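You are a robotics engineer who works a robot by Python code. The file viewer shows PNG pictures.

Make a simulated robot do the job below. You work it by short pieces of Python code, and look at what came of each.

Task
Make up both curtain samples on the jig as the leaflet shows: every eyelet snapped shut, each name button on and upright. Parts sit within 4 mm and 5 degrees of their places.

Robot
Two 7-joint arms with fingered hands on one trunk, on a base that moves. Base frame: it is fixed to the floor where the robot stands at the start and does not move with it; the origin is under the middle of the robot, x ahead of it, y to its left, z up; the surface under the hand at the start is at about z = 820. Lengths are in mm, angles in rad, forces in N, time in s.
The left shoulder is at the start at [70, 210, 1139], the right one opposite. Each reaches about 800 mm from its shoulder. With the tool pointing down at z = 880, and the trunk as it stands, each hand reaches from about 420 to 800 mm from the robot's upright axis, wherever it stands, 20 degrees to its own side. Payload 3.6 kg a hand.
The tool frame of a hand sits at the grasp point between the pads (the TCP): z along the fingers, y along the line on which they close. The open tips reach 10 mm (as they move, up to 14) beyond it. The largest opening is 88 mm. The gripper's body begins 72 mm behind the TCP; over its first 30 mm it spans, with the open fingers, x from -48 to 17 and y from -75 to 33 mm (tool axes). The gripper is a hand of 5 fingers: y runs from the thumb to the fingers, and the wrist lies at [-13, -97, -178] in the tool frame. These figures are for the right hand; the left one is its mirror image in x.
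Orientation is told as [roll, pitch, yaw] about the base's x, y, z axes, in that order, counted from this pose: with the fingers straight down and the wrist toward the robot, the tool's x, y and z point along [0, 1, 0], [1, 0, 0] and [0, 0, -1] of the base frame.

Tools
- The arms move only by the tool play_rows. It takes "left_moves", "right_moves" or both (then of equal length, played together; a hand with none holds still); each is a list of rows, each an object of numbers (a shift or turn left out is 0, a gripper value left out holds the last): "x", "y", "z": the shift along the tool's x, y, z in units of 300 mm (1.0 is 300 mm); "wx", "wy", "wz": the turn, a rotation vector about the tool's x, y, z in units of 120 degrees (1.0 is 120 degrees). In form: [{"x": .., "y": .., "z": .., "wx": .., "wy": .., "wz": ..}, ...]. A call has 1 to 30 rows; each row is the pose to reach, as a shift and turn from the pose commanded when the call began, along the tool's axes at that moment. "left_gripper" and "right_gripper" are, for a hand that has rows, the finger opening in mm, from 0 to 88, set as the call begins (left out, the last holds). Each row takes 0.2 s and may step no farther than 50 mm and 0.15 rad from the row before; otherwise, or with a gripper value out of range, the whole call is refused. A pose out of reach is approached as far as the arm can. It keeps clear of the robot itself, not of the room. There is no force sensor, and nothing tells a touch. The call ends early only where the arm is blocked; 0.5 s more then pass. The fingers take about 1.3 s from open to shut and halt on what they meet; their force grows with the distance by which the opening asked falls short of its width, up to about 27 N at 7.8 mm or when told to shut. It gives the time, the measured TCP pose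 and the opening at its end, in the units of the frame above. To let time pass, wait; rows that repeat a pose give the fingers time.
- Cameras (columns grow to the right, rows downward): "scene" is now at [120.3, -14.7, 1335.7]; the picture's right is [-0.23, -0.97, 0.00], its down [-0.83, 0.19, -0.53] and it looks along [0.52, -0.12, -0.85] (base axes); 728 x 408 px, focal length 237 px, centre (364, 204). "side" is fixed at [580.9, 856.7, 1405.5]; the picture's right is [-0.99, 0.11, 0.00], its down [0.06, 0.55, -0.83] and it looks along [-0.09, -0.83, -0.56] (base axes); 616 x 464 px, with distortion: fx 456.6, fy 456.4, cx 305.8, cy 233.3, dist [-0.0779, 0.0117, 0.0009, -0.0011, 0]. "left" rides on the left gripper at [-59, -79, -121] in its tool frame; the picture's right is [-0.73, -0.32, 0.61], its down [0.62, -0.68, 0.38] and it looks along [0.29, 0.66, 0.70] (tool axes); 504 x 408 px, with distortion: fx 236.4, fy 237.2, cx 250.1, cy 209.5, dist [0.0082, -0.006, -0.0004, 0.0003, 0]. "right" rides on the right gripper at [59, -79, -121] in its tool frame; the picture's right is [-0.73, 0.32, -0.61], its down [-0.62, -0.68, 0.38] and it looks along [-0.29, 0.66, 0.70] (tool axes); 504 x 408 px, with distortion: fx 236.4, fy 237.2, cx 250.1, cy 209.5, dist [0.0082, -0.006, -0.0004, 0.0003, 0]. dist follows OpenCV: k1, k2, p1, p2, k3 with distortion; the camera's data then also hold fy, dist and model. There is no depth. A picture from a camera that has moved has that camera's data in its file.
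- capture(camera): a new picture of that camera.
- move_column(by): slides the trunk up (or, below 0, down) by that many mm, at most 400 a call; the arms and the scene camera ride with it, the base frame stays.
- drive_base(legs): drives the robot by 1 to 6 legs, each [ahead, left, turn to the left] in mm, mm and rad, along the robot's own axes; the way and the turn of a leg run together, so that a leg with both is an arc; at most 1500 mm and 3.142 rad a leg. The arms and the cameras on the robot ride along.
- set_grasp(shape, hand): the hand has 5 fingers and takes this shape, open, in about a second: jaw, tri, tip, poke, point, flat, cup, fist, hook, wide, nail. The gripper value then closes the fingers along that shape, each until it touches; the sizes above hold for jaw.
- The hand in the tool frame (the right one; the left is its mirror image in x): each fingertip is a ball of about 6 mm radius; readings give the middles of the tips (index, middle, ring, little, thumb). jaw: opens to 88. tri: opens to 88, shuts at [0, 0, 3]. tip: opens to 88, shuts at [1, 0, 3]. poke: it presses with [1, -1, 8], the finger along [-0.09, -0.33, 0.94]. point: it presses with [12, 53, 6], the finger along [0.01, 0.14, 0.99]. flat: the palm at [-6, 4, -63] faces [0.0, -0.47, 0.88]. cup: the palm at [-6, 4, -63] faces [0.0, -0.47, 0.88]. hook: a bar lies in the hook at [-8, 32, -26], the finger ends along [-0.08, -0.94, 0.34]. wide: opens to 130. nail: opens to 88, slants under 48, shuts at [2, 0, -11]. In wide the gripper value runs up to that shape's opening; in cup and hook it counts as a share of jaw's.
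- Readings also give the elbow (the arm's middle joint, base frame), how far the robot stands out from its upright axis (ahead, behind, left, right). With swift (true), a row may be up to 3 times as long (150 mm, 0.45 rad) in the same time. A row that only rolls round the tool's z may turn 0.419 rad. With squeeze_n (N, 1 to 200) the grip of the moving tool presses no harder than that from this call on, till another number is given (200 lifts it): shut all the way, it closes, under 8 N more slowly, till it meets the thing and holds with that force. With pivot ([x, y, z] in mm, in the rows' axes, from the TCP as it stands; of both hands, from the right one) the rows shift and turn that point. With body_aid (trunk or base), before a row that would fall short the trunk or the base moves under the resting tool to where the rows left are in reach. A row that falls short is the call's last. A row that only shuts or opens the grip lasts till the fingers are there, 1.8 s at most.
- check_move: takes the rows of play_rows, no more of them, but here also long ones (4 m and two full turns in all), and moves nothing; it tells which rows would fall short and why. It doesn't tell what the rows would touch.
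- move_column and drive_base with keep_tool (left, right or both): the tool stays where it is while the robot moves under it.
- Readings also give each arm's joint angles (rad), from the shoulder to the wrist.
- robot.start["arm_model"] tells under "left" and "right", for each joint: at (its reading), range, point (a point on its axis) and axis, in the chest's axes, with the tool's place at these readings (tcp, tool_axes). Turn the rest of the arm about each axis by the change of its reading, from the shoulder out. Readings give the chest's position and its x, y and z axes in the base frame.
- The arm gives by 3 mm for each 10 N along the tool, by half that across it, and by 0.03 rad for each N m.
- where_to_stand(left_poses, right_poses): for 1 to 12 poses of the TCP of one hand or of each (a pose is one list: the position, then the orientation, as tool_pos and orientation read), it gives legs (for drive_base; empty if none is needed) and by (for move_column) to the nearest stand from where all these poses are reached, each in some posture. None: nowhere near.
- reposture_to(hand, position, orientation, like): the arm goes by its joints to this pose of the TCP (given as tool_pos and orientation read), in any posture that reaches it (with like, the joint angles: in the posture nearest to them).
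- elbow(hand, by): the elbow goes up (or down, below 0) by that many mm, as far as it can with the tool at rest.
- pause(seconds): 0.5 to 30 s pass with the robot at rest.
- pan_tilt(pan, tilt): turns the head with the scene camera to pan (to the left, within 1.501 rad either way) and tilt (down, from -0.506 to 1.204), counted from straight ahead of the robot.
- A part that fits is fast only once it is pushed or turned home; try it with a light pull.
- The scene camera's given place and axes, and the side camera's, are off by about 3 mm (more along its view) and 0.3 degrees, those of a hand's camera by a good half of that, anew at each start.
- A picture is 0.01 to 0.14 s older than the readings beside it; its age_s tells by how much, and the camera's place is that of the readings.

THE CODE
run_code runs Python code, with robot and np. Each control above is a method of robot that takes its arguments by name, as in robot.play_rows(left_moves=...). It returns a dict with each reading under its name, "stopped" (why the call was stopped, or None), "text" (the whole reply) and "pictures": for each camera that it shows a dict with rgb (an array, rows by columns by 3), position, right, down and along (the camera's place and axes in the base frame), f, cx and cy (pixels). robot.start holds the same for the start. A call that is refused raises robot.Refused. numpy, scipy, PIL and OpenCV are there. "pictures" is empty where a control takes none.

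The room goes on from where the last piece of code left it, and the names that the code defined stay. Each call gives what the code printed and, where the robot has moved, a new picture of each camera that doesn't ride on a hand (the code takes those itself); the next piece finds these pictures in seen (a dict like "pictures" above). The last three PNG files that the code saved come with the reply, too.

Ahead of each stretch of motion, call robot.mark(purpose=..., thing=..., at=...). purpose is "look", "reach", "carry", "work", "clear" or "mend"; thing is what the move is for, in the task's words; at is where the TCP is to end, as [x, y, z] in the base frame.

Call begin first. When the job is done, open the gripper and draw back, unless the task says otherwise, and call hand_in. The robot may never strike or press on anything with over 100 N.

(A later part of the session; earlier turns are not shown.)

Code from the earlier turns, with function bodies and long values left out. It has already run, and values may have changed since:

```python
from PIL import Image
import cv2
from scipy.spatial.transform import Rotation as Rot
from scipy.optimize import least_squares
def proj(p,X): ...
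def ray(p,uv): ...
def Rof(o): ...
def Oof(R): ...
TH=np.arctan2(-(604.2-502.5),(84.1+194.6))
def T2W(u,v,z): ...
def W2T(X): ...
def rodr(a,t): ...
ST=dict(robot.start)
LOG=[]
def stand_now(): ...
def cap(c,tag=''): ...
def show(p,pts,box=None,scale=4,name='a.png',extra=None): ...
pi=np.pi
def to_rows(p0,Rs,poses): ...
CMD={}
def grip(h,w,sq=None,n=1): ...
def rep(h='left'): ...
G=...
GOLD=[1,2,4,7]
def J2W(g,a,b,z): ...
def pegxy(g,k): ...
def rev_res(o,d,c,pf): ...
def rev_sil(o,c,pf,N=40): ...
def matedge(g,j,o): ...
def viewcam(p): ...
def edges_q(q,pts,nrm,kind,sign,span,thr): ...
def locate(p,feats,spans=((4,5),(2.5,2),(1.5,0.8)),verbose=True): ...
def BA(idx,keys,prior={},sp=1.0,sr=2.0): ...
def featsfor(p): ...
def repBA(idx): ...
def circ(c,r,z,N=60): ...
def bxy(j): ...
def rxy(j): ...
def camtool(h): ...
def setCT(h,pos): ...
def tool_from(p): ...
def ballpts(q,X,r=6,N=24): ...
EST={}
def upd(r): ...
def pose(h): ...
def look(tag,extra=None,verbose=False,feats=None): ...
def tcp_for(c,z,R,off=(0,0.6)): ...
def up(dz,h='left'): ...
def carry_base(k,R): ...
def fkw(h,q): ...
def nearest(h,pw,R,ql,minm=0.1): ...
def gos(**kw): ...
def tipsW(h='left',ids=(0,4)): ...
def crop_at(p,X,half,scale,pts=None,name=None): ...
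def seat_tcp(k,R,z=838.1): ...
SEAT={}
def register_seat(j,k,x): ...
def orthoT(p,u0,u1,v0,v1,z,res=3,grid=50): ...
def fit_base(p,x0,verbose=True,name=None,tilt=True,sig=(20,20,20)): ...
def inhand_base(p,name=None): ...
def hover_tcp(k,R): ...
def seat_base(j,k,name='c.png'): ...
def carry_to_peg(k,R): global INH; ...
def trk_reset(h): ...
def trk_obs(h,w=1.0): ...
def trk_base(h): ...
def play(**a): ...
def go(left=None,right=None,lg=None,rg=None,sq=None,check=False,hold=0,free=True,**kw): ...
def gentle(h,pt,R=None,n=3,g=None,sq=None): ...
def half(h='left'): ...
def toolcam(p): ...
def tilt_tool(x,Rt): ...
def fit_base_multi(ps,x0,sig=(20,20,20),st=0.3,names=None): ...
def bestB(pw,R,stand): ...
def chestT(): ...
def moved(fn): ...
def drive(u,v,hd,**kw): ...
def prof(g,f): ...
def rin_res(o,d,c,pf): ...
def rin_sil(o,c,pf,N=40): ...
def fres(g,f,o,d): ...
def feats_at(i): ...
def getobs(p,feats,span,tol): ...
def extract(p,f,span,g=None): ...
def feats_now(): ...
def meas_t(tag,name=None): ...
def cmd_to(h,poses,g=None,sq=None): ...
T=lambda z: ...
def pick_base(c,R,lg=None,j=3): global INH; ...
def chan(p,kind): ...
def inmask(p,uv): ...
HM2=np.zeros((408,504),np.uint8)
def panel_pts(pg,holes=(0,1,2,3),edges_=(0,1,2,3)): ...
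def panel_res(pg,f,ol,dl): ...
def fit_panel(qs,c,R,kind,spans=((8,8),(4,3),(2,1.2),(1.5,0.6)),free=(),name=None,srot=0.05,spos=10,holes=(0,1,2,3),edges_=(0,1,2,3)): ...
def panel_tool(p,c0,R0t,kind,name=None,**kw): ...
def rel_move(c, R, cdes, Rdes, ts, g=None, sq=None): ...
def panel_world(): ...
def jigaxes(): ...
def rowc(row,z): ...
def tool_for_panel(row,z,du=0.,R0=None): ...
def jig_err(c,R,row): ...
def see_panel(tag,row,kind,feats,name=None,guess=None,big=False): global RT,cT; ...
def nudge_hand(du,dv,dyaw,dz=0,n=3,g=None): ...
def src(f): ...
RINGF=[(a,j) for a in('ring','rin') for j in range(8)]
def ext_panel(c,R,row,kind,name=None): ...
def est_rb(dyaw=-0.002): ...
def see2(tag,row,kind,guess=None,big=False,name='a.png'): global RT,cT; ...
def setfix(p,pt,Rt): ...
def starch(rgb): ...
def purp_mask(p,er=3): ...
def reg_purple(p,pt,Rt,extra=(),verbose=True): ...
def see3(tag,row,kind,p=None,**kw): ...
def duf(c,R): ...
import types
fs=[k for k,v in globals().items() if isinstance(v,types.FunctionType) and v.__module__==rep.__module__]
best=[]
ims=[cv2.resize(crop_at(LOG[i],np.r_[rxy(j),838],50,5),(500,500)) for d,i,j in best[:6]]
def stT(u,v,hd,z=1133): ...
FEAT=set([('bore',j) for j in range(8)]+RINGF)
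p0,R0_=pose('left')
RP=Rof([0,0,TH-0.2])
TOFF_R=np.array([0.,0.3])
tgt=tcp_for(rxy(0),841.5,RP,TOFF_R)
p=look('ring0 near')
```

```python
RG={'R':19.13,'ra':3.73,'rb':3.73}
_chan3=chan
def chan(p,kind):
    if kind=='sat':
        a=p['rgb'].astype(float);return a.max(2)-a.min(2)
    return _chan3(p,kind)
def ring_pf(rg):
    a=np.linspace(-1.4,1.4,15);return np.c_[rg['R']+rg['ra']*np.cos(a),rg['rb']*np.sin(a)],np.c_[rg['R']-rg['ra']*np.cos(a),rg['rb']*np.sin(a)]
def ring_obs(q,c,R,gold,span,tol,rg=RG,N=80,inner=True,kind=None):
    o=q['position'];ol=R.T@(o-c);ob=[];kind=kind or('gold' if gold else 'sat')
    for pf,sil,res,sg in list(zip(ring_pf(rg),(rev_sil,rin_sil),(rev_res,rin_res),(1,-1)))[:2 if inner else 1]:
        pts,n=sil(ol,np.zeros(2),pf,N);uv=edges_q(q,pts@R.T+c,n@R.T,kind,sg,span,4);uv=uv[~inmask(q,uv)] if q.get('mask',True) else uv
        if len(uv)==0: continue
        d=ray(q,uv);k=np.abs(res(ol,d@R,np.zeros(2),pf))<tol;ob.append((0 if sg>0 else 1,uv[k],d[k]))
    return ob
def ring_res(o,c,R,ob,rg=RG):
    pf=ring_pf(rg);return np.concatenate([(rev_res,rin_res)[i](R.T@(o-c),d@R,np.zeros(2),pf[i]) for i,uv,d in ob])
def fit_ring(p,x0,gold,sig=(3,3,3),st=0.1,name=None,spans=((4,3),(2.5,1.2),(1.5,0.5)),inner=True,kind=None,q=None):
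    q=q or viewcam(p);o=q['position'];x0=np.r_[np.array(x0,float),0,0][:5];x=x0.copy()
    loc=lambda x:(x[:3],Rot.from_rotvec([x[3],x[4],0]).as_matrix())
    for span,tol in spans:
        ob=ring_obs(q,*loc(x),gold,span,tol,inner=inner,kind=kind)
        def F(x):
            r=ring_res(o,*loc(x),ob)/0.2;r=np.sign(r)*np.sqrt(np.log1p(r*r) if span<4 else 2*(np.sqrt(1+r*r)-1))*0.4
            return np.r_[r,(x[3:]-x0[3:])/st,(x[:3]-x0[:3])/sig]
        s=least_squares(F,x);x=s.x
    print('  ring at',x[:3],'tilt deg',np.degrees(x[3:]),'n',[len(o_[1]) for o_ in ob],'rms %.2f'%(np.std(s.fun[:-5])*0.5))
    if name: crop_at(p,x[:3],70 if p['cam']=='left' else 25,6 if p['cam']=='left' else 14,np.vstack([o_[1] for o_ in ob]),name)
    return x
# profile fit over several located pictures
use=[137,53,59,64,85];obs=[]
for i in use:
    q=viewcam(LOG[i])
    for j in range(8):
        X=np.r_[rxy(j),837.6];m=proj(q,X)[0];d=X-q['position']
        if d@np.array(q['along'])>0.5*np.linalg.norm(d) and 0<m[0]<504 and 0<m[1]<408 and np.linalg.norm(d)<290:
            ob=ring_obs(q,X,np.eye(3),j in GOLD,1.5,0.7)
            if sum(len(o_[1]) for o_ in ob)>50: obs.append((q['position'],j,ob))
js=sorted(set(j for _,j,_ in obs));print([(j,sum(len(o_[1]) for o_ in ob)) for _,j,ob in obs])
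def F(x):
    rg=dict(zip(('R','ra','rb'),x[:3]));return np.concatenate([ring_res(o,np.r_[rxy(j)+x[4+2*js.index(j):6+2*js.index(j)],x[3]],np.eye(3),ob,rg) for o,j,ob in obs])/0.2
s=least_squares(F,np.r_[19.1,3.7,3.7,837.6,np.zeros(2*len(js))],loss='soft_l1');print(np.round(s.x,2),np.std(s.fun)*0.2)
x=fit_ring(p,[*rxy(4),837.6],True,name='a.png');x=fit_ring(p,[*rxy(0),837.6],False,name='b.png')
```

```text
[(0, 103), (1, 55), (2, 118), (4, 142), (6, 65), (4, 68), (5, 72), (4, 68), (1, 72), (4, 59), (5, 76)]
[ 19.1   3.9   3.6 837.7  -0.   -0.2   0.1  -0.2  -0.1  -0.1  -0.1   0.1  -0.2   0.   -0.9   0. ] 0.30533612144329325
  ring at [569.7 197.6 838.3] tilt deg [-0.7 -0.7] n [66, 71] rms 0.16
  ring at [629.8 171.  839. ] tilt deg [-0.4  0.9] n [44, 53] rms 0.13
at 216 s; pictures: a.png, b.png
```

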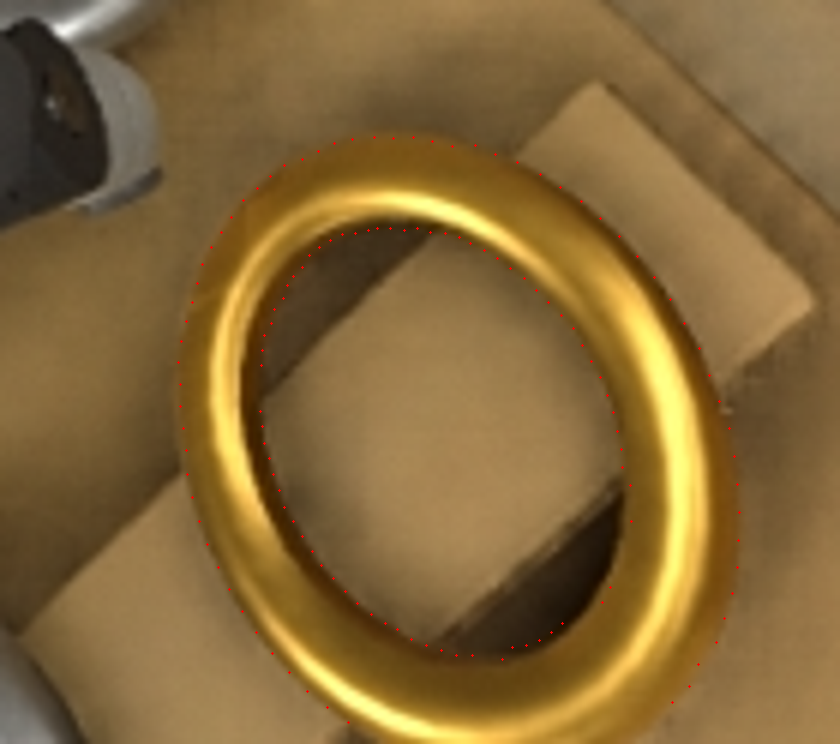

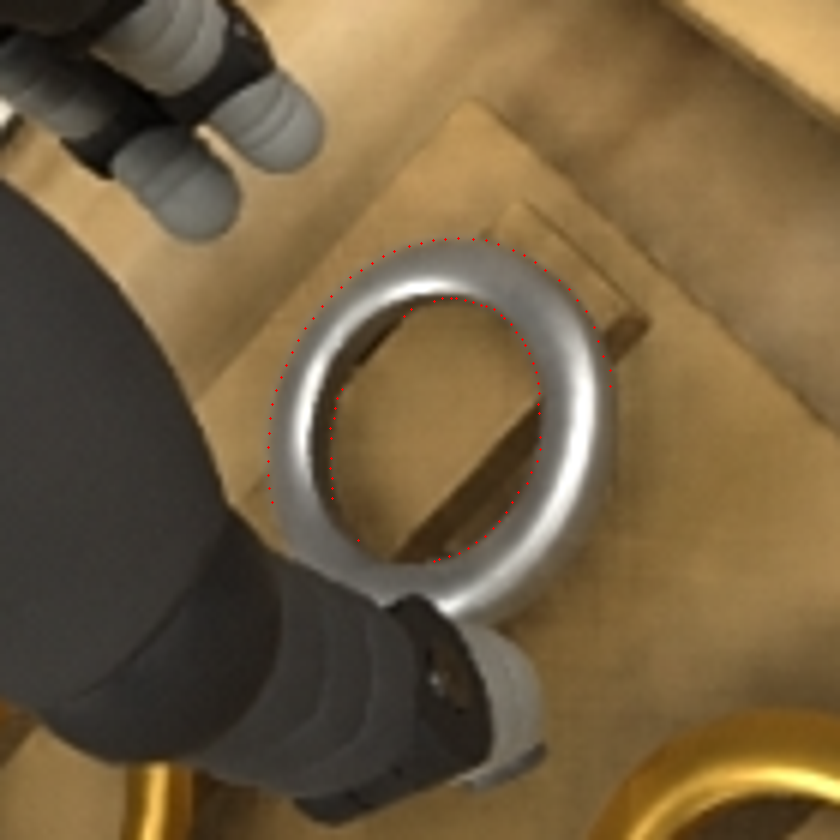

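```python
ZR=838.5;ZGR=3.2
def ring_meas(j,tag,c,name=None,sig=(3,3,0.3),st=0.1,feats=None):
    p=look('r%d %s'%(j,tag),feats=feats);x=fit_ring(p,c,j in GOLD,sig=sig,st=st,name=name);pt,Rt=pose('left');o=Rt.T@(x[:3]-pt);print('  in hand',o,'tilt in tool',tilt_tool(x,Rt));return p,pt,Rt,o,x
x=fit_ring(p,[*rxy(0),ZR],False,sig=(3,3,0.2));c0=x[:2]
tgt=tcp_for(c0,ZR+ZGR,RP,TOFF_R);gentle('left',tgt-[0,0,0.6],RP,n=3)
FEAT-={('ring',0),('rin',0)}
p,pt,Rt,o,x=ring_meas(0,'down',[*c0,ZR],'a.png');rep()
```

```text
ring at [630.1 170.9 838.5] tilt deg [-0.3  0.5] n [44, 52] rms 0.13
[138 r0 down] nf=5 tool [629.6 170.6 842.5] rpy [   1.    5. -550.] vs reading [0.3 0.7 1.5] vs aim [-0.3 -0.5  1.4] w 60.9
  ring at [630.  170.5 838.5] tilt deg [-1.7  0.7] n [18, 55] rms 0.14
  in hand [0.1 0.5 3.9] tilt in tool [-0.3 -1.8]
left t=216.8 pos [629.6 170.6 842.5] T [532.9 376.1 842.5] ori [0.003, 0.0, -0.55] w 60.9 tips [[-7.0, 34.6, 3.5], [7.4, 36.5, 2.7], [-0.5, -35.6, 3.4]] err [-0.3 -0.5  1.4]
at 217 s; pictures: scene, side, a.png
```

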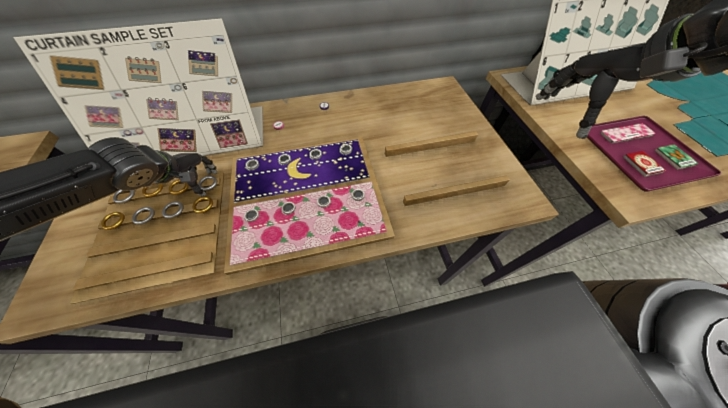

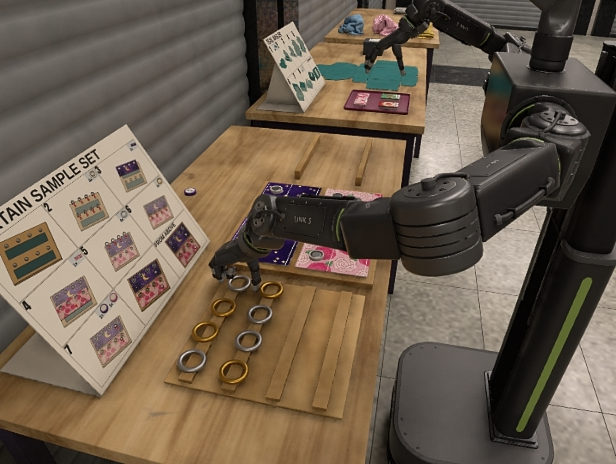

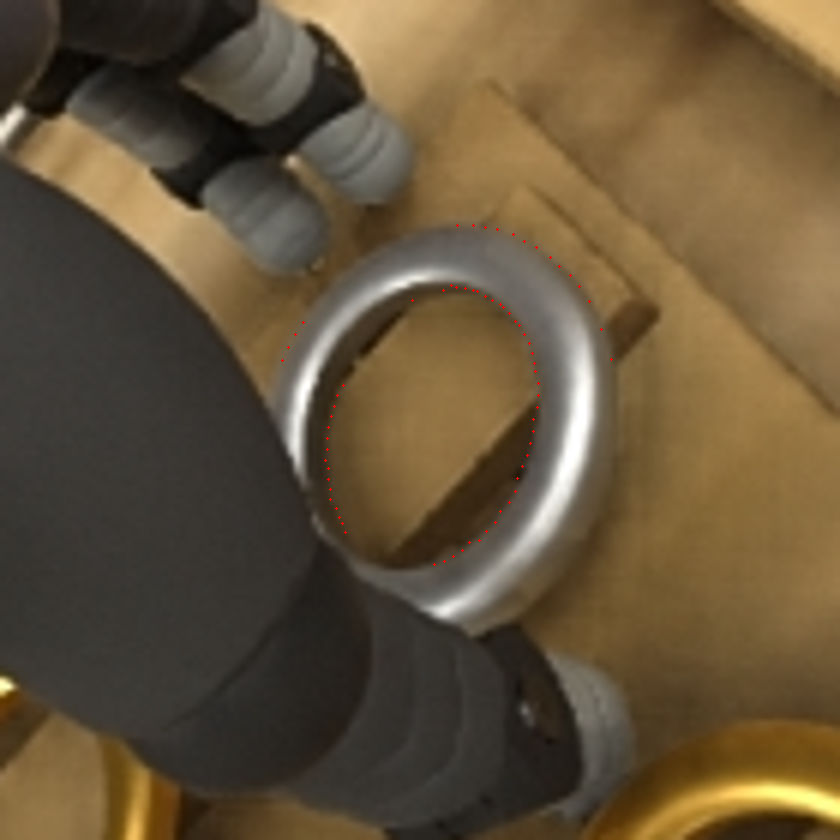

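```python
gentle('left',pt-[0,0,1.0],n=1)
p,pt,Rt,o,x=ring_meas(0,'down2',x)
grip('left',38.5,sq=3);rep()
p,pt,Rt,INH,x=ring_meas(0,'shut',x,'a.png',sig=(2,2,1.0))
ok=abs(ST['left_grip_width']-40)<3.5 and abs(INH[2]-3)<2
if ok:
    robot.mark(purpose='carry',thing='silver eyelet ring',at=[float(a) for a in np.r_[pegxy(G,0),851]])
    gentle('left',pt+[0,0,9],n=3);rep()
    p,pt,Rt,o,x=ring_meas(0,'lift',np.r_[x[:3]+[0,0,8],x[3:]],'b.png',sig=(3,3,5))
```

```text
[139 r0 down2] nf=5 tool [629.4 170.6 842.2] rpy [   0.    5. -550.] vs reading [0.2 0.7 1.5] vs aim [-0.1 -0.1  0.7] w 60.9
  ring at [630.  170.5 838.5] tilt deg [-1.9  0.7] n [17, 47] rms 0.15
  in hand [0.3 0.5 3.6] tilt in tool [-0.3 -2. ]
left t=218.7 pos [629.6 171.2 838.3] T [532.8 376.7 838.3] ori [0.001, 0.001, -0.549] w 40.7 tips [[-7.3, 24.8, 2.3], [8.3, 25.3, 3.3], [0.0, -29.0, 2.1]] err [ 0.   0.6 -3.2]
[140 r0 shut] nf=4 tool [629.4 170.5 841.3] rpy [   0.    7. -549.] vs reading [-0.2 -0.7  3. ] vs aim [-0.1 -0.2 -0.2] w 40.7
  ring at [629.5 170.6 838.6] tilt deg [-2.1  2.1] n [16, 48] rms 0.14
  in hand [0.2 0.  2.7] tilt in tool [ 0.7 -2.9]
left t=219.8 pos [627.1 170.7 847.2] T [530.6 375.3 847.2] ori [0.001, 0.001, -0.549] w 40.8 tips [[-7.3, 24.8, 2.3], [8.3, 25.3, 3.3], [0.0, -29.0, 2.1]] err [-2.3  0.2 -3.1]
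[141 r0 lift] nf=4 tool [629.3 170.6 849.9] rpy [  -0.    7. -549.] vs reading [ 2.2 -0.1  2.7] vs aim [-0.1  0.2 -0.4] w 40.8
  ring at [629.8 170.8 847.2] tilt deg [-2.4  1.1] n [15, 42] rms 0.13
  in hand [0.4 0.3 2.7] tilt in tool [-0.3 -2.6]
at 220 s; pictures: scene, side, a.png, b.png
```

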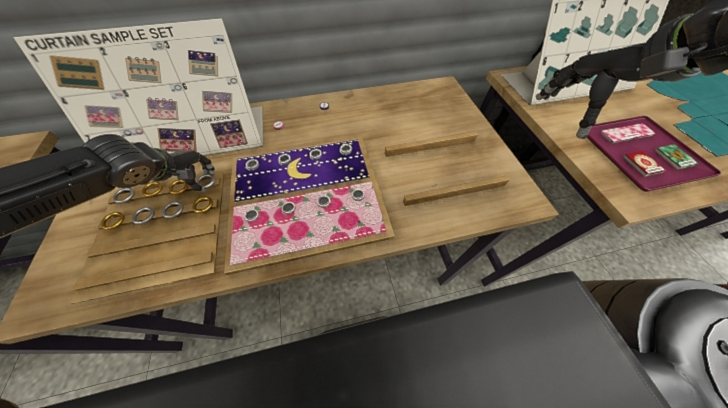

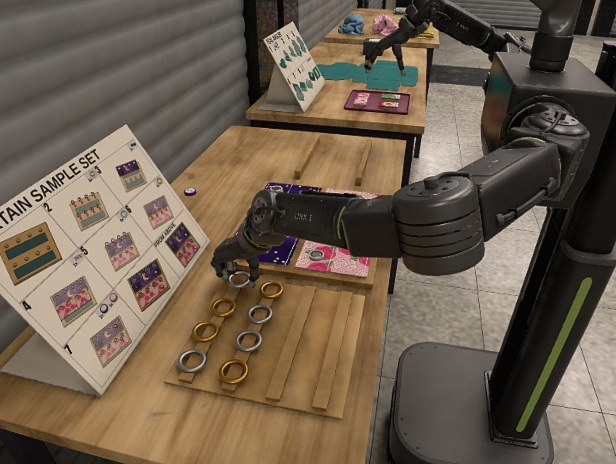

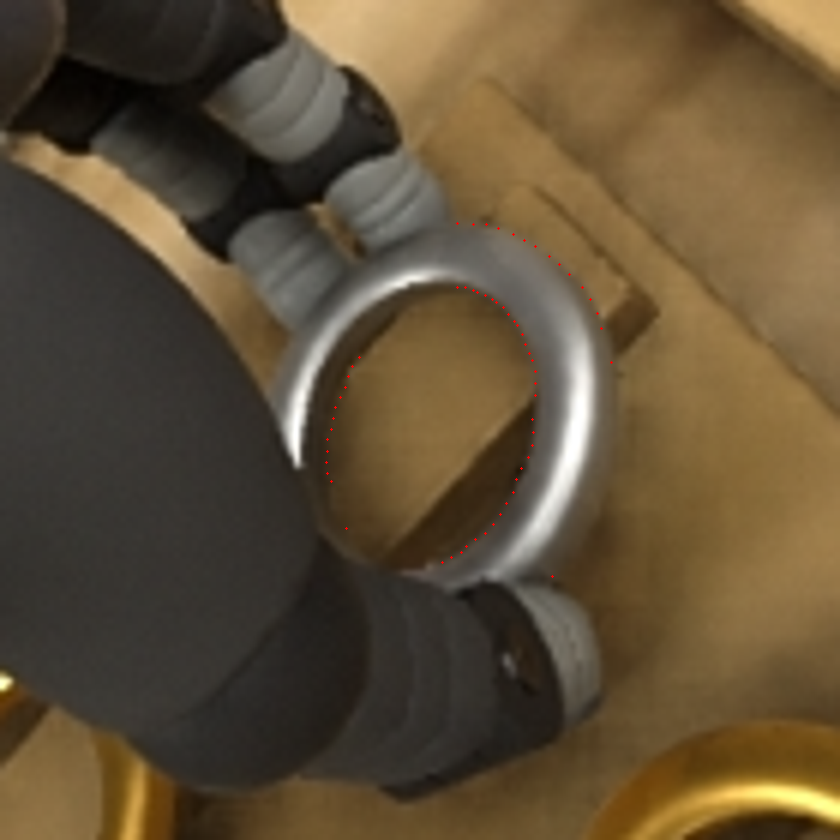

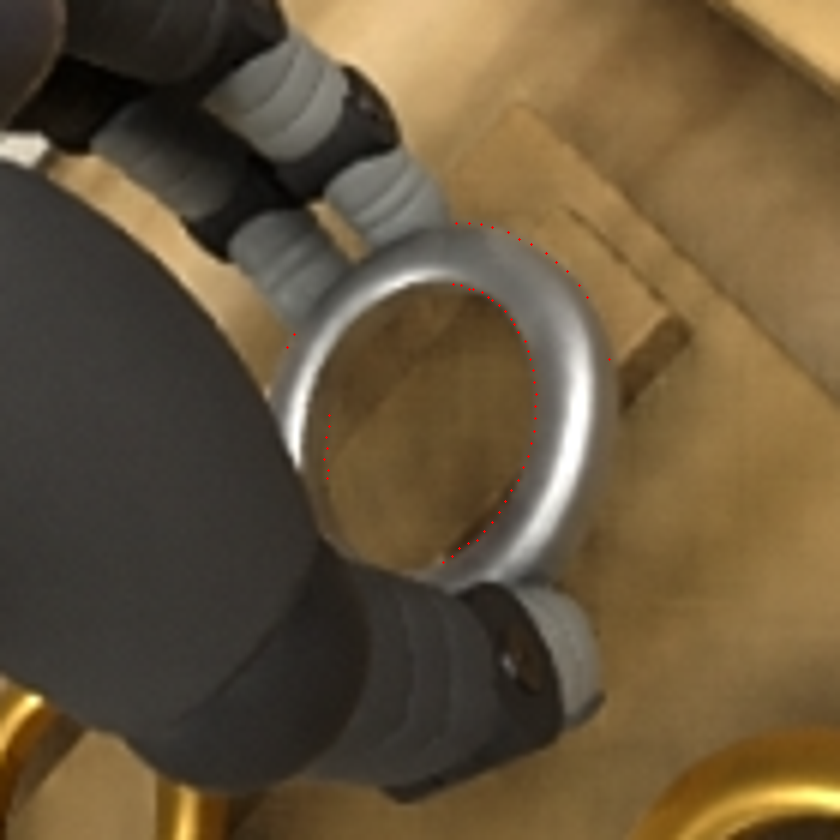

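```python
RPL=Rof([0,0,TH-0.55]);INH=np.array([0.3,0.15,2.7])
def ring_tcp(k,R,z): return np.r_[bxy(SEAT[k]),z]-R@INH
tgt=ring_tcp(0,RPL,853.5);half();p0,R0_=pose('left');zt=872
gos(left=[(np.r_[p0[:2],zt],R0_),(np.r_[tgt[:2],zt],RPL),(tgt,RPL)],blend=20,vmax=35,acc=8,vend=3,vstart=3)
p=look('r0 over');pt,Rt=pose('left');print([(f,len(uv)) for f,uv,d in p['ob']]);rep()
x=fit_ring(p,pt+Rt@INH,False,sig=(1,1,1),st=0.05,name='a.png');print('in hand',Rt.T@(x[:3]-pt),'off barrel',x[:2]-bxy(SEAT[0]))
show(p,np.vstack([o_[1] for o_ in p['ob']]),None,2.5,'b.png');
```

```text
[142 r0 over] nf=3 tool [623.7  51.2 856.8] rpy [   4.   -5. -905.] vs reading [ 0.5 -0.4  0.9] vs aim [ 1.3 -1.1  0.6] w 40.8
[(('bore', 0), 26), (('bore', 5), 40), (('bore', 6), 40)]
left t=222.1 pos [623.7  51.2 856.8] T [568.4 261.9 856.8] ori [0.004, -0.003, -0.901] w 40.8 tips [[-7.3, 24.8, 2.3], [8.3, 25.3, 3.3], [-0.5, -28.6, 3.0]] err [ 1.3 -1.1  0.6]
  ring at [623.4  51.5 853.5] tilt deg [-0.4 -0.2] n [16, 24] rms 0.14
in hand [-0.1 -0.5  3.3] off barrel [ 0.6 -0.8]
at 222 s; pictures: scene, side, a.png, b.png
```

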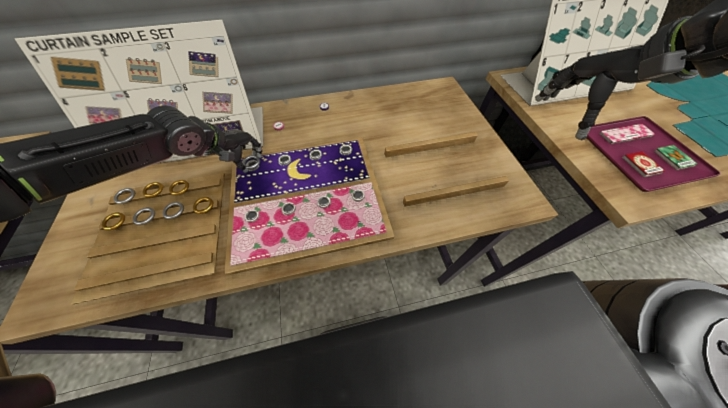

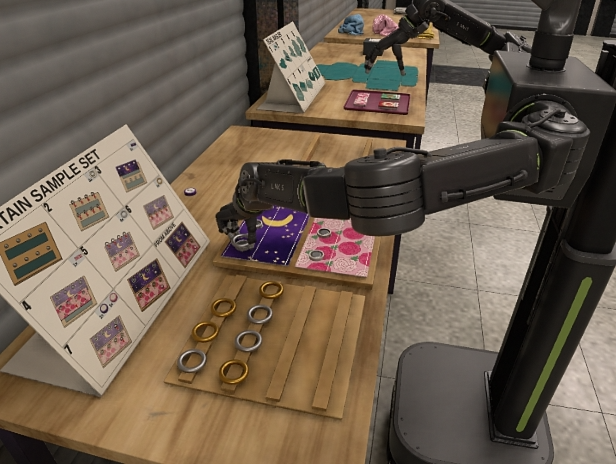

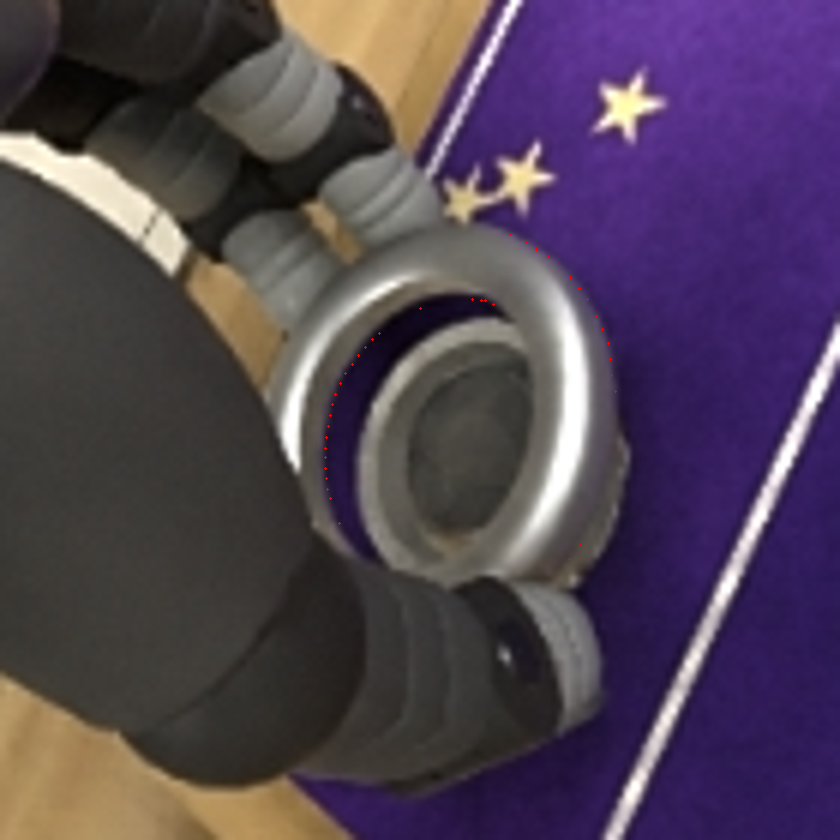

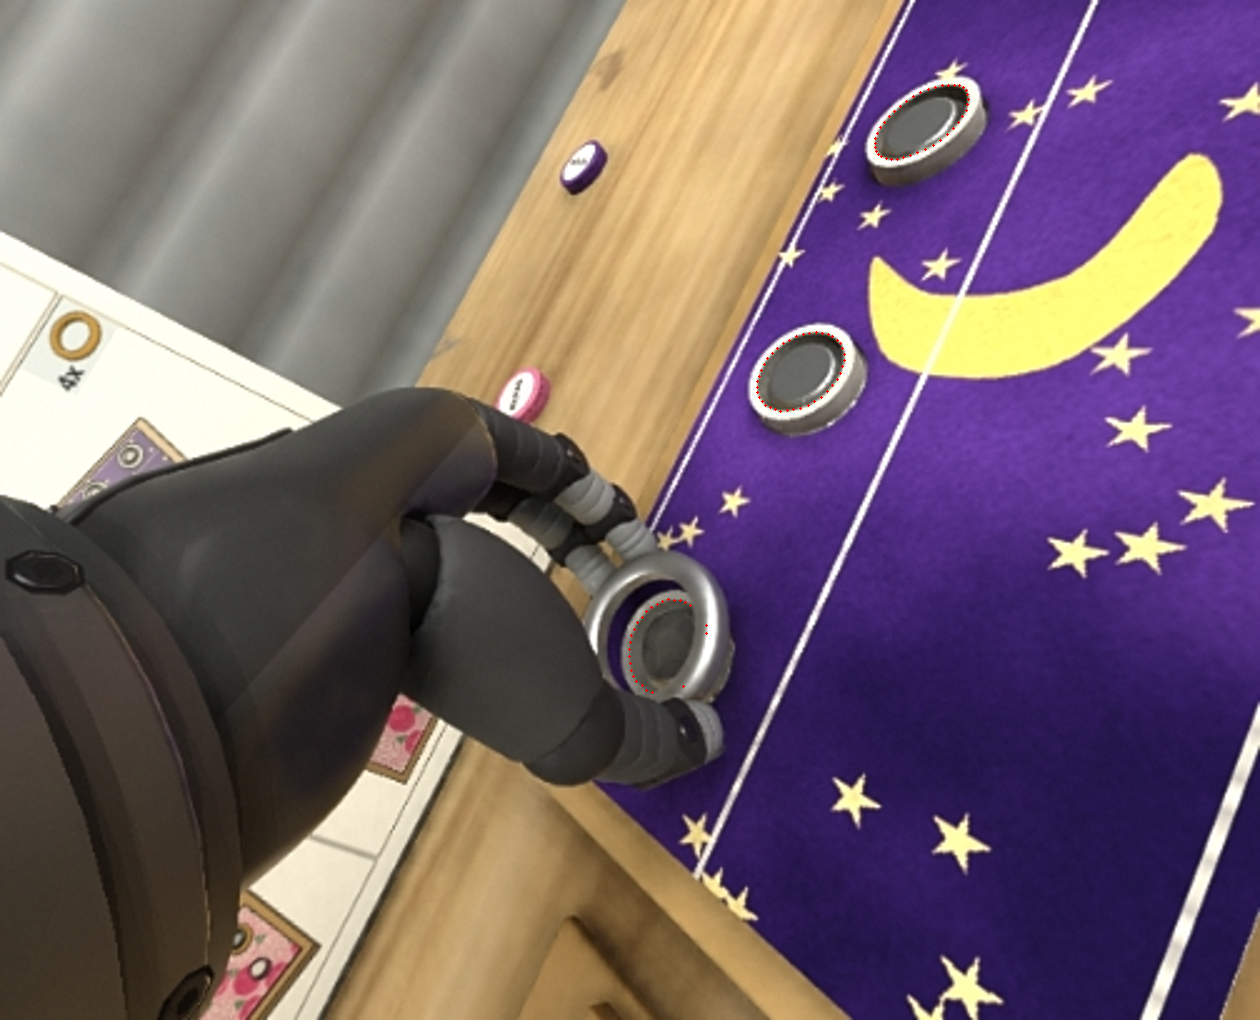

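```python
INH=np.array([0.1,-0.15,3.0])
t=ring_tcp(0,Rt,847.8);d=t-pt;print(d)
path=[(pt+[d[0]*1.3,d[1]*1.3,d[2]*f],Rt) for f in (0.3,0.7,1.0)]
play(left_moves=to_rows(pt,Rt,path));CMD['left']=(t,Rt)
p=look('r0 on');pt,Rt=pose('left');print([(f,len(uv)) for f,uv,d in p['ob']]);rep()
x=fit_ring(p,pt+Rt@INH,False,sig=(1,1,1),st=0.05,name='a.png');print('in hand',Rt.T@(x[:3]-pt),'off barrel',x[:2]-bxy(SEAT[0]))
```

```text
[-1.  1. -6.]
[143 r0 on] nf=3 tool [622.6  52.4 851.2] rpy [   3.   -5. -904.] vs reading [ 0.8 -1.4  0.9] vs aim [-0.2  0.2  0.4] w 40.8
[(('bore', 0), 35), (('bore', 5), 40), (('bore', 6), 40)]
left t=222.9 pos [622.6  52.4 851.2] T [566.9 262.6 851.2] ori [0.004, -0.003, -0.901] w 40.8 tips [[-7.3, 24.8, 2.3], [8.3, 25.3, 3.3], [-0.5, -28.6, 3.0]] err [-0.2  0.2  0.4]
  ring at [622.4  52.3 848.5] tilt deg [-1.9 -3.5] n [30] rms 0.11
in hand [-0.2 -0.   2.6] off barrel [-0.3 -0. ]
at 223 s; pictures: scene, side, a.png
```

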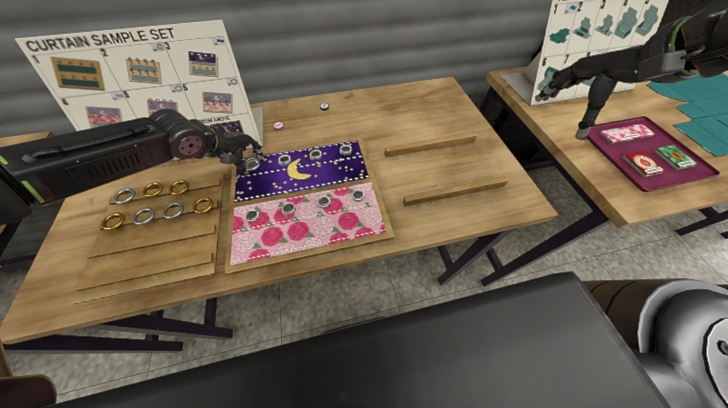

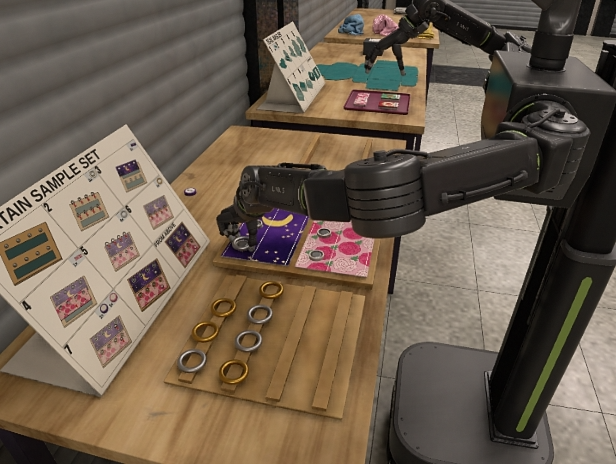

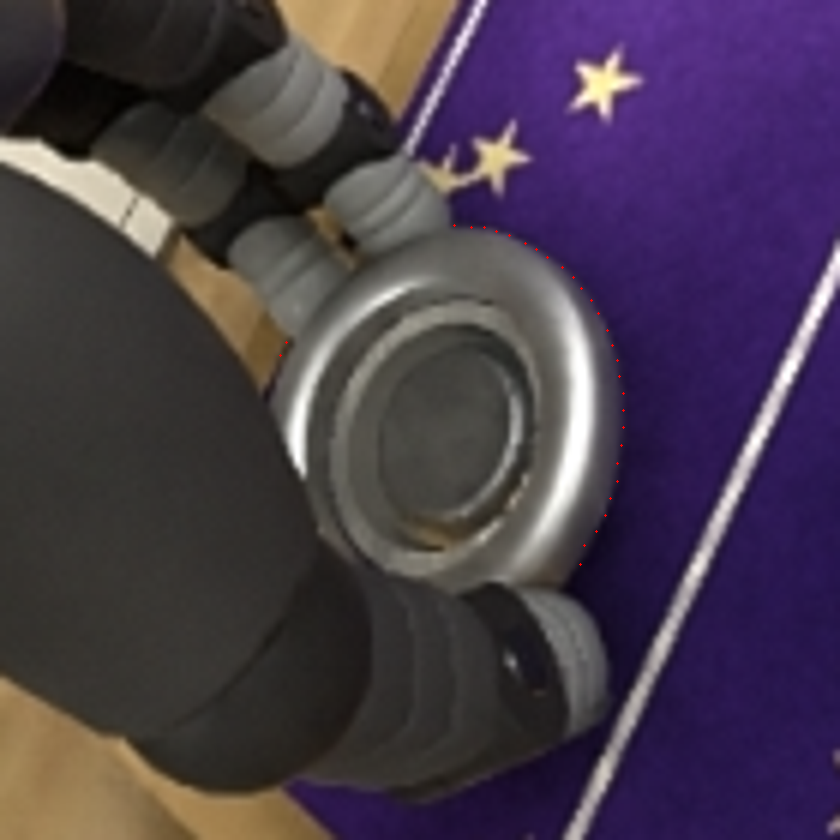

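```python
grip('left',49)
p=look('r0 free');pt,Rt=pose('left');rep()
def ring_z(p,k,gold,name=None,z0=846,kind=None,sxy=0.3):
    x=fit_ring(p,[*bxy(SEAT[k]),z0],gold,sig=(sxy,sxy,5),st=0.04,name=name,inner=False,kind=kind);print('   off barrel',x[:2]-bxy(SEAT[k]));return x
x=ring_z(p,0,False,'a.png')
sd=cap('side','r0 free');sd['fix']=LOG[1]['fix'];crop_at(sd,np.r_[bxy(SEAT[0]),846],30,12,None,'b.png');
```

```text
[144 r0 free] nf=3 tool [622.4  52.3 850.9] rpy [   3.   -4. -905.] vs reading [ 0.9 -1.5  0.9] vs aim [-0.3  0.1  0.1] w 48.9
left t=224.1 pos [622.4  52.3 850.9] T [566.8 262.5 850.9] ori [0.004, -0.001, -0.901] w 48.9 tips [[-8.3, 29.4, 3.4], [7.3, 29.3, 3.4], [-0.2, -33.0, 3.1]] err [-0.3  0.1  0.1]
  ring at [622.6  52.1 842.9] tilt deg [-1.2 -1.3] n [37] rms 0.09
   off barrel [-0.2 -0.2]
at 224 s; pictures: scene, side, a.png, b.png
```

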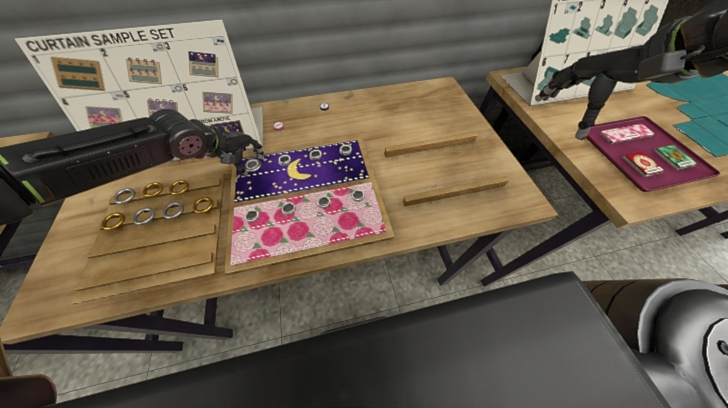

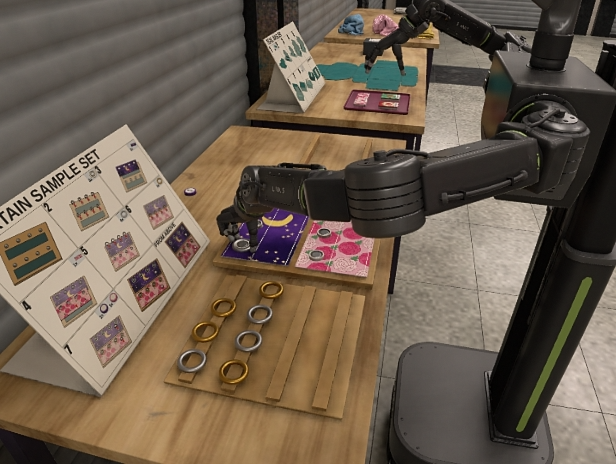

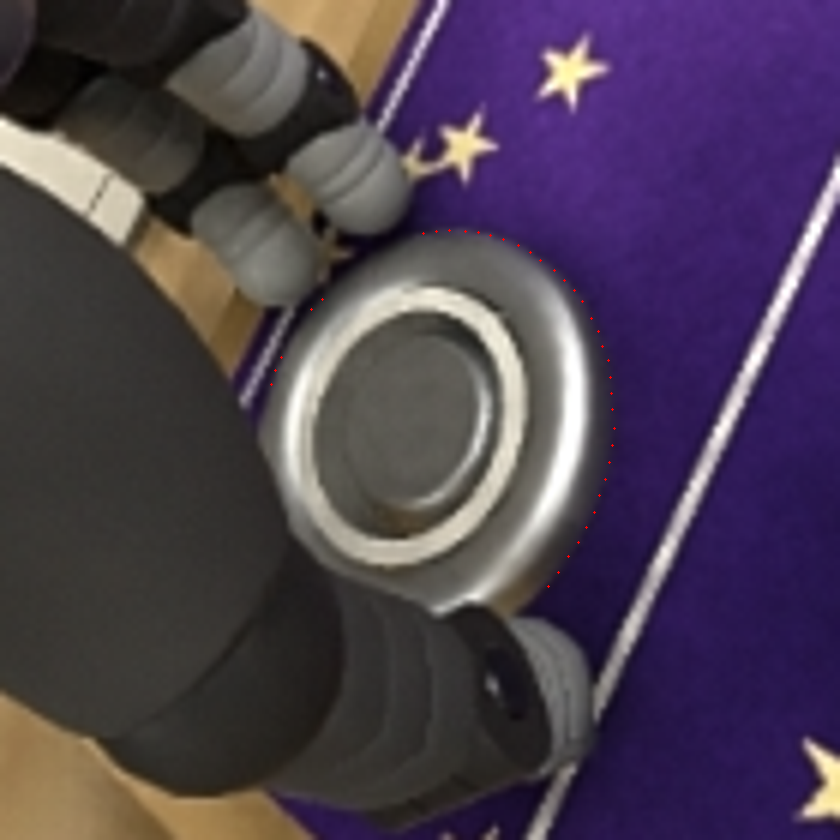

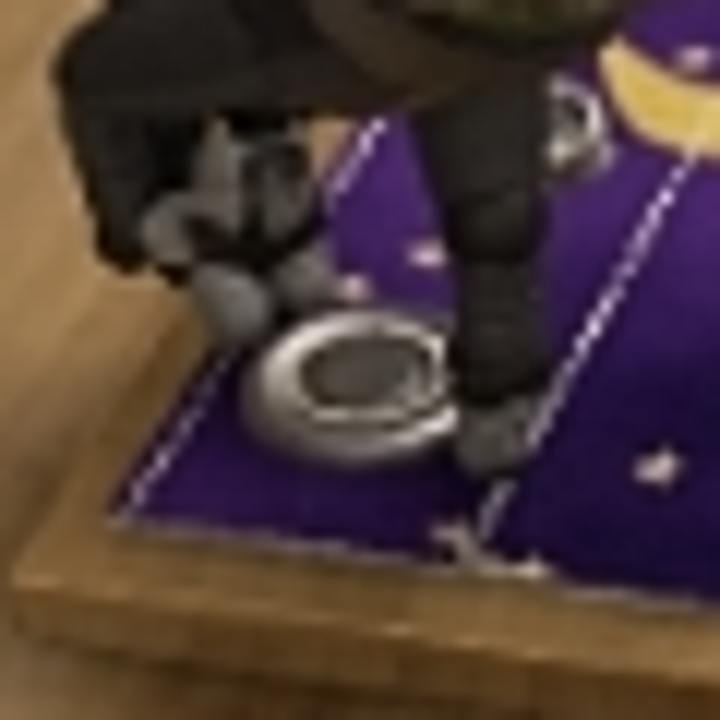

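```python
robot.mark(purpose='work',thing='snap the eyelet shut',at=[float(a) for a in np.r_[bxy(SEAT[0]),855]])
pt,Rt=pose('left');t=np.r_[bxy(SEAT[0]),859.0]-Rt@np.array([0,-0.3,0]);gentle('left',t,n=2)
grip('left',26,sq=200);rep()
p=look('r0 prepress');pt,Rt=pose('left');PRE=(pt,Rt,np.array(ST['left_tool_pos']))
play(left_moves=to_rows(pt,Rt,[(pt-[0,0,dz],Rt) for dz in (3,6,8,9)]));rep()
p=look('r0 press1');print('moved',pose('left')[0]-pt,'reading',ST['left_tool_pos']-PRE[2])
crop_at(p,np.r_[bxy(SEAT[0]),846],70,6,None,'a.png')
sd=cap('side','r0 press');sd['fix']=LOG[1]['fix'];crop_at(sd,np.r_[bxy(SEAT[0]),846],30,12,None,'b.png');
```

```text
left t=226.7 pos [621.1  53.4 857.1] T [565.2 263.1 857.1] ori [0.004, -0.003, -0.901] w 22.7 tips [[-7.0, 18.2, 2.7], [6.9, 19.3, 2.9], [0.1, -18.7, 3.3]] err [-1.8  1.3 -1.9]
[146 r0 prepress] nf=3 tool [623.2  52.7 858.5] rpy [   4.   -6. -905.] vs reading [ 2.1 -0.7  1.4] vs aim [ 0.3  0.6 -0.5] w 22.7
left t=227.9 pos [622.5  52.1 856. ] T [566.9 262.3 856. ] ori [0.004, -0.003, -0.901] w 26.5 tips [[-7.0, 18.2, 2.7], [6.9, 19.3, 2.9], [0.6, -20.0, 1.7]] err [-0.4  0.  -3. ]
[147 r0 press1] nf=3 tool [623.   52.  857.6] rpy [   4.   -6. -904.] vs reading [ 0.5 -0.1  1.6] vs aim [ 0.1 -0.1 -1.4] w 26.5
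moved [-0.2 -0.6 -0.9] reading [ 1.4 -1.3 -1.1]
at 228 s; pictures: scene, side, a.png, b.png
```

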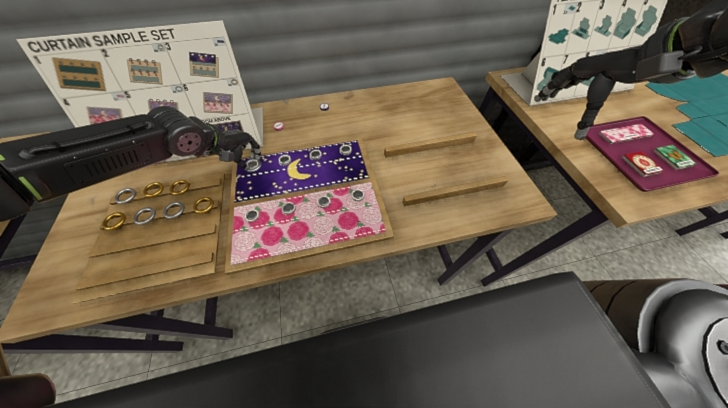

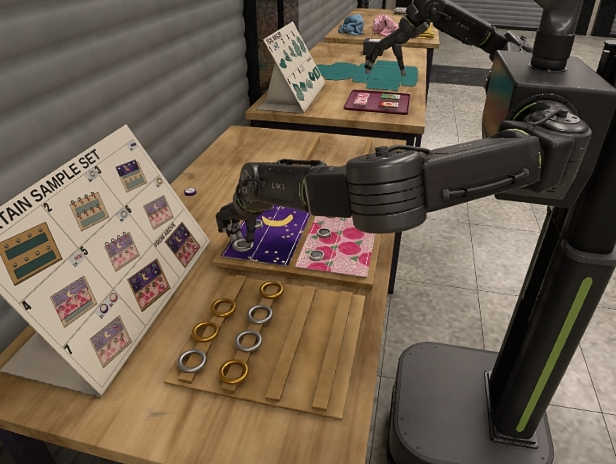

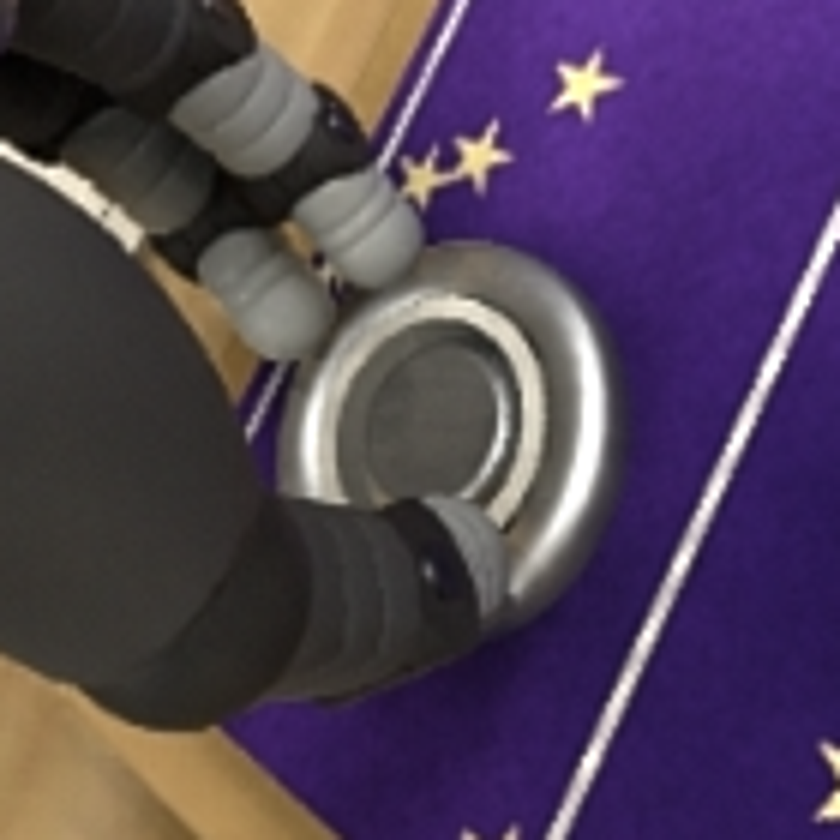

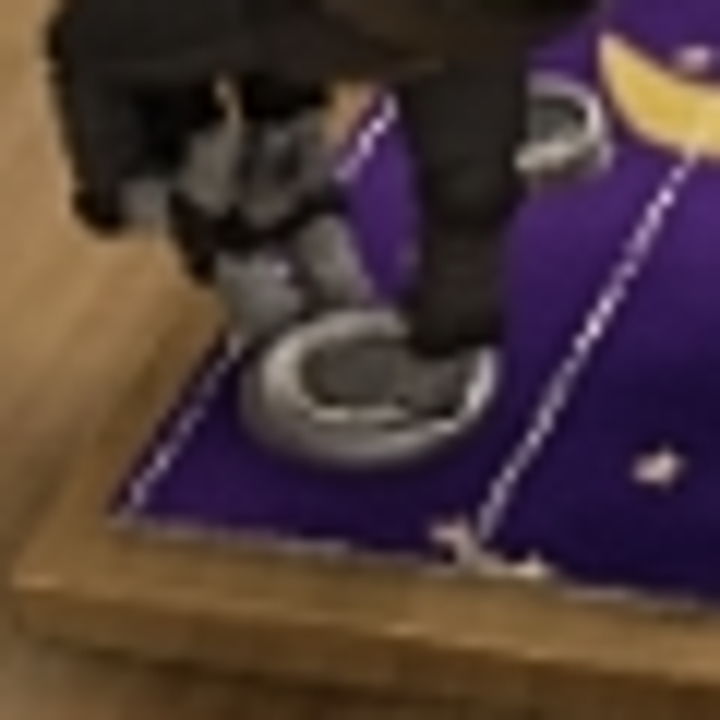

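```python
for i in (144,146,147):
    l=LOG[i];x=ring_z(l,0,False,z0=843);pt_,Rt_=tool_from(l);print(i,'ring in tool',Rt_.T@(x[:3]-pt_),'chest',l['st']['chest position'],l['st'].get('chest z axis'))
print({k:v for k,v in ST.items() if 'left' in k or 'chest' in k})
ims=[]
for i in (146,147):
    l=LOG[i];q=toolcam(l);tp=np.array(l['st']['left_fingertips'])[[0,1,4]];P_=[]
    for t_ in tp:
        d=t_-q['position'];d/=np.linalg.norm(d);a=np.cross(d,[0,0,1]);a/=np.linalg.norm(a);b=np.cross(d,a);an=np.linspace(0,2*pi,30)[:,None];P_.append(proj(q,t_+6*(a*np.cos(an)+b*np.sin(an))))
    ims.append(show(l,np.vstack(P_),(215,195,325,315),7,None))
Image.fromarray(np.hstack(ims)).save('a.png')
```

```text
ring at [622.6  52.1 842.9] tilt deg [-1.2 -1.4] n [37] rms 0.09
   off barrel [-0.1 -0.2]
144 ring in tool [0.  0.2 8. ] chest [-1.2, 88.5, 1131.5] None
  ring at [622.6  52.2 843.3] tilt deg [-1.6 -2.2] n [41] rms 0.10
   off barrel [-0.2 -0.2]
146 ring in tool [-0.9 -0.1 15.2] chest [-1.0, 88.5, 1131.9] None
  ring at [622.6  52.3 843.3] tilt deg [-1.3 -3. ] n [37] rms 0.10
   off barrel [-0.1 -0.1]
147 ring in tool [-0.2 -0.5 14.3] chest [-3.6, 88.6, 1132.9] None
{'left_tool_pos': [622.5, 52.1, 856.0], 'left_orientation': [0.004, -0.003, -0.901], 'left_grip_width': 26.5, 'left_shape': 'tri', 'left_fingertips': [[-7.0, 18.2, 2.7], [6.9, 19.3, 2.9], [20.5, -5.4, -46.1], [31.2, -6.4, -52.1], [0.6, -20.0, 1.7]], 'left_joint angles': [1.609, 0.785, -1.943, 1.562, 1.374, -0.597, 0.356], 'left_elbow': [422.4, 372.4, 1133.0], 'trunk travel left (down, up)': [-667.0, 273.0], 'chest position': [-3.6, 88.6, 1132.9], 'chest axes': [[0.9411, -0.3382, 0.0], [0.3382, 0.9411, 0.001], [-0.0003, -0.001, 1.0]], "left joints allow a turn about the tool's z of": [0.0, -2.094], 'left hand out of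 reach, approached as far as the arm can': 'row 9 (row 9: joint 1, 2 at its end (1 is at the shoulder); short by 30.0 mm and 0.0 rad)'}
at 228 s; pictures: a.png
```

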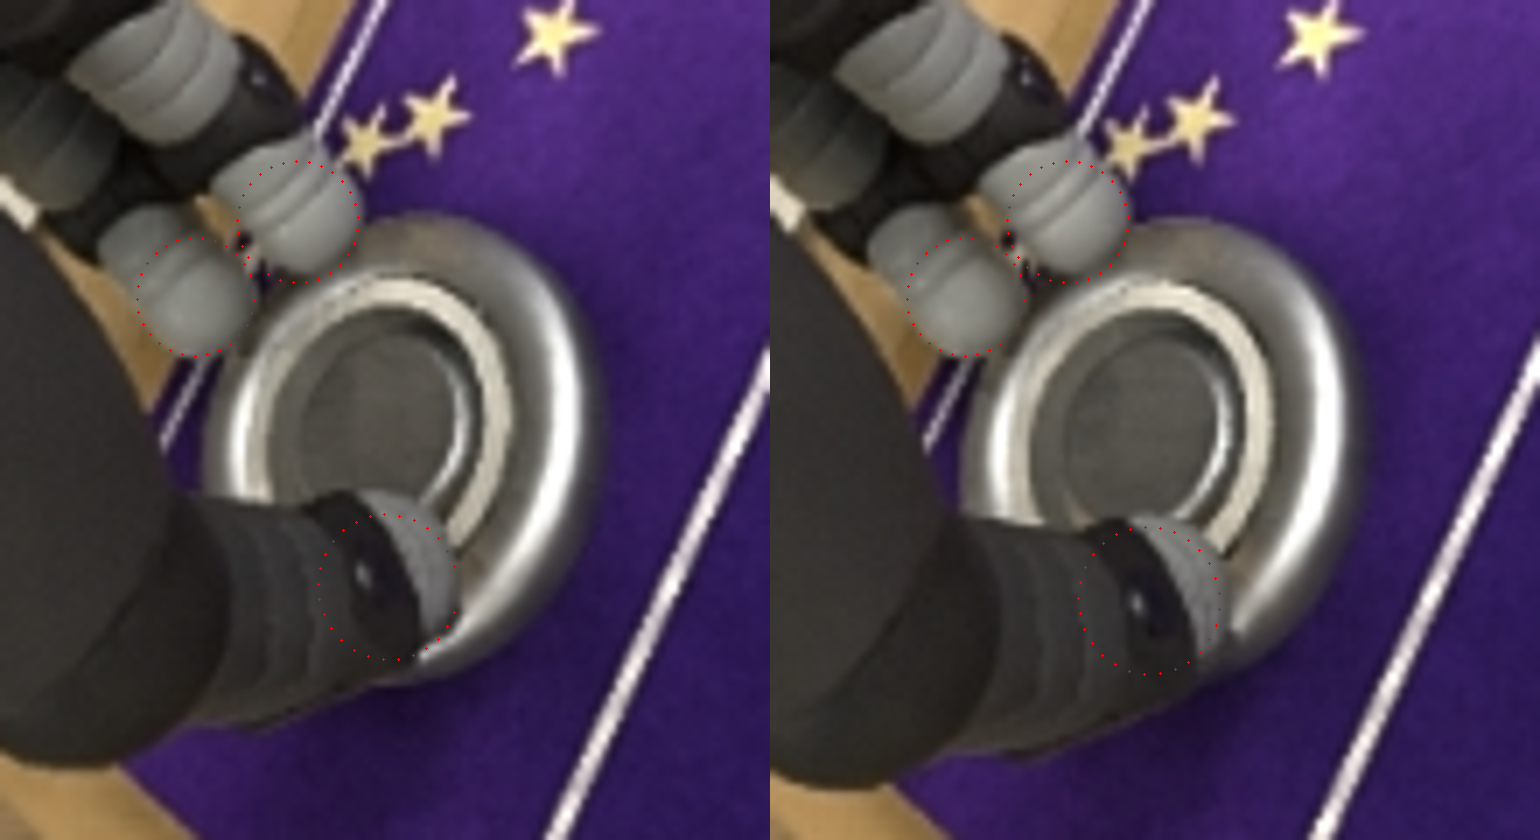

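```python
pt,Rt=pose('left')
try:
    r=play(left_moves=to_rows(pt,Rt,[(pt-[0,0,dz],Rt) for dz in (2.5,4.5,6)]))
except RuntimeError as e: print(e)
rep();p=look('r0 press2');print('moved',pose('left')[0]-PRE[0],'chest',ST['chest position'],ST['chest axes'][2])
x=ring_z(p,0,False,z0=843)
Image.fromarray(np.hstack([show(l,None,(215,195,325,315),7,None) for l in (LOG[147],p)])).save('a.png')
```

```text
left t=229.1 pos [621.7  52.7 855.4] T [566.  262.6 855.4] ori [0.0, -0.008, -0.9] w 24.7 tips [[-7.0, 18.2, 2.7], [6.3, 11.6, 1.3], [0.9, -15.8, 1.2]] err [-1.2  0.6 -3.6]
[149 r0 press2] nf=3 tool [622.4  51.9 857.3] rpy [   4.   -9. -902.] vs reading [ 0.7 -0.8  1.9] vs aim [-0.5 -0.2 -1.7] w 24.7
moved [-0.8 -0.8 -1.2] chest [-5.3, 88.4, 1131.4] [-0.0023, -0.0005, 1.0]
  ring at [622.7  52.2 842.2] tilt deg [-0.2 -0.3] n [28] rms 0.10
   off barrel [-0.1 -0.1]
at 229 s; pictures: scene, side, a.png
```

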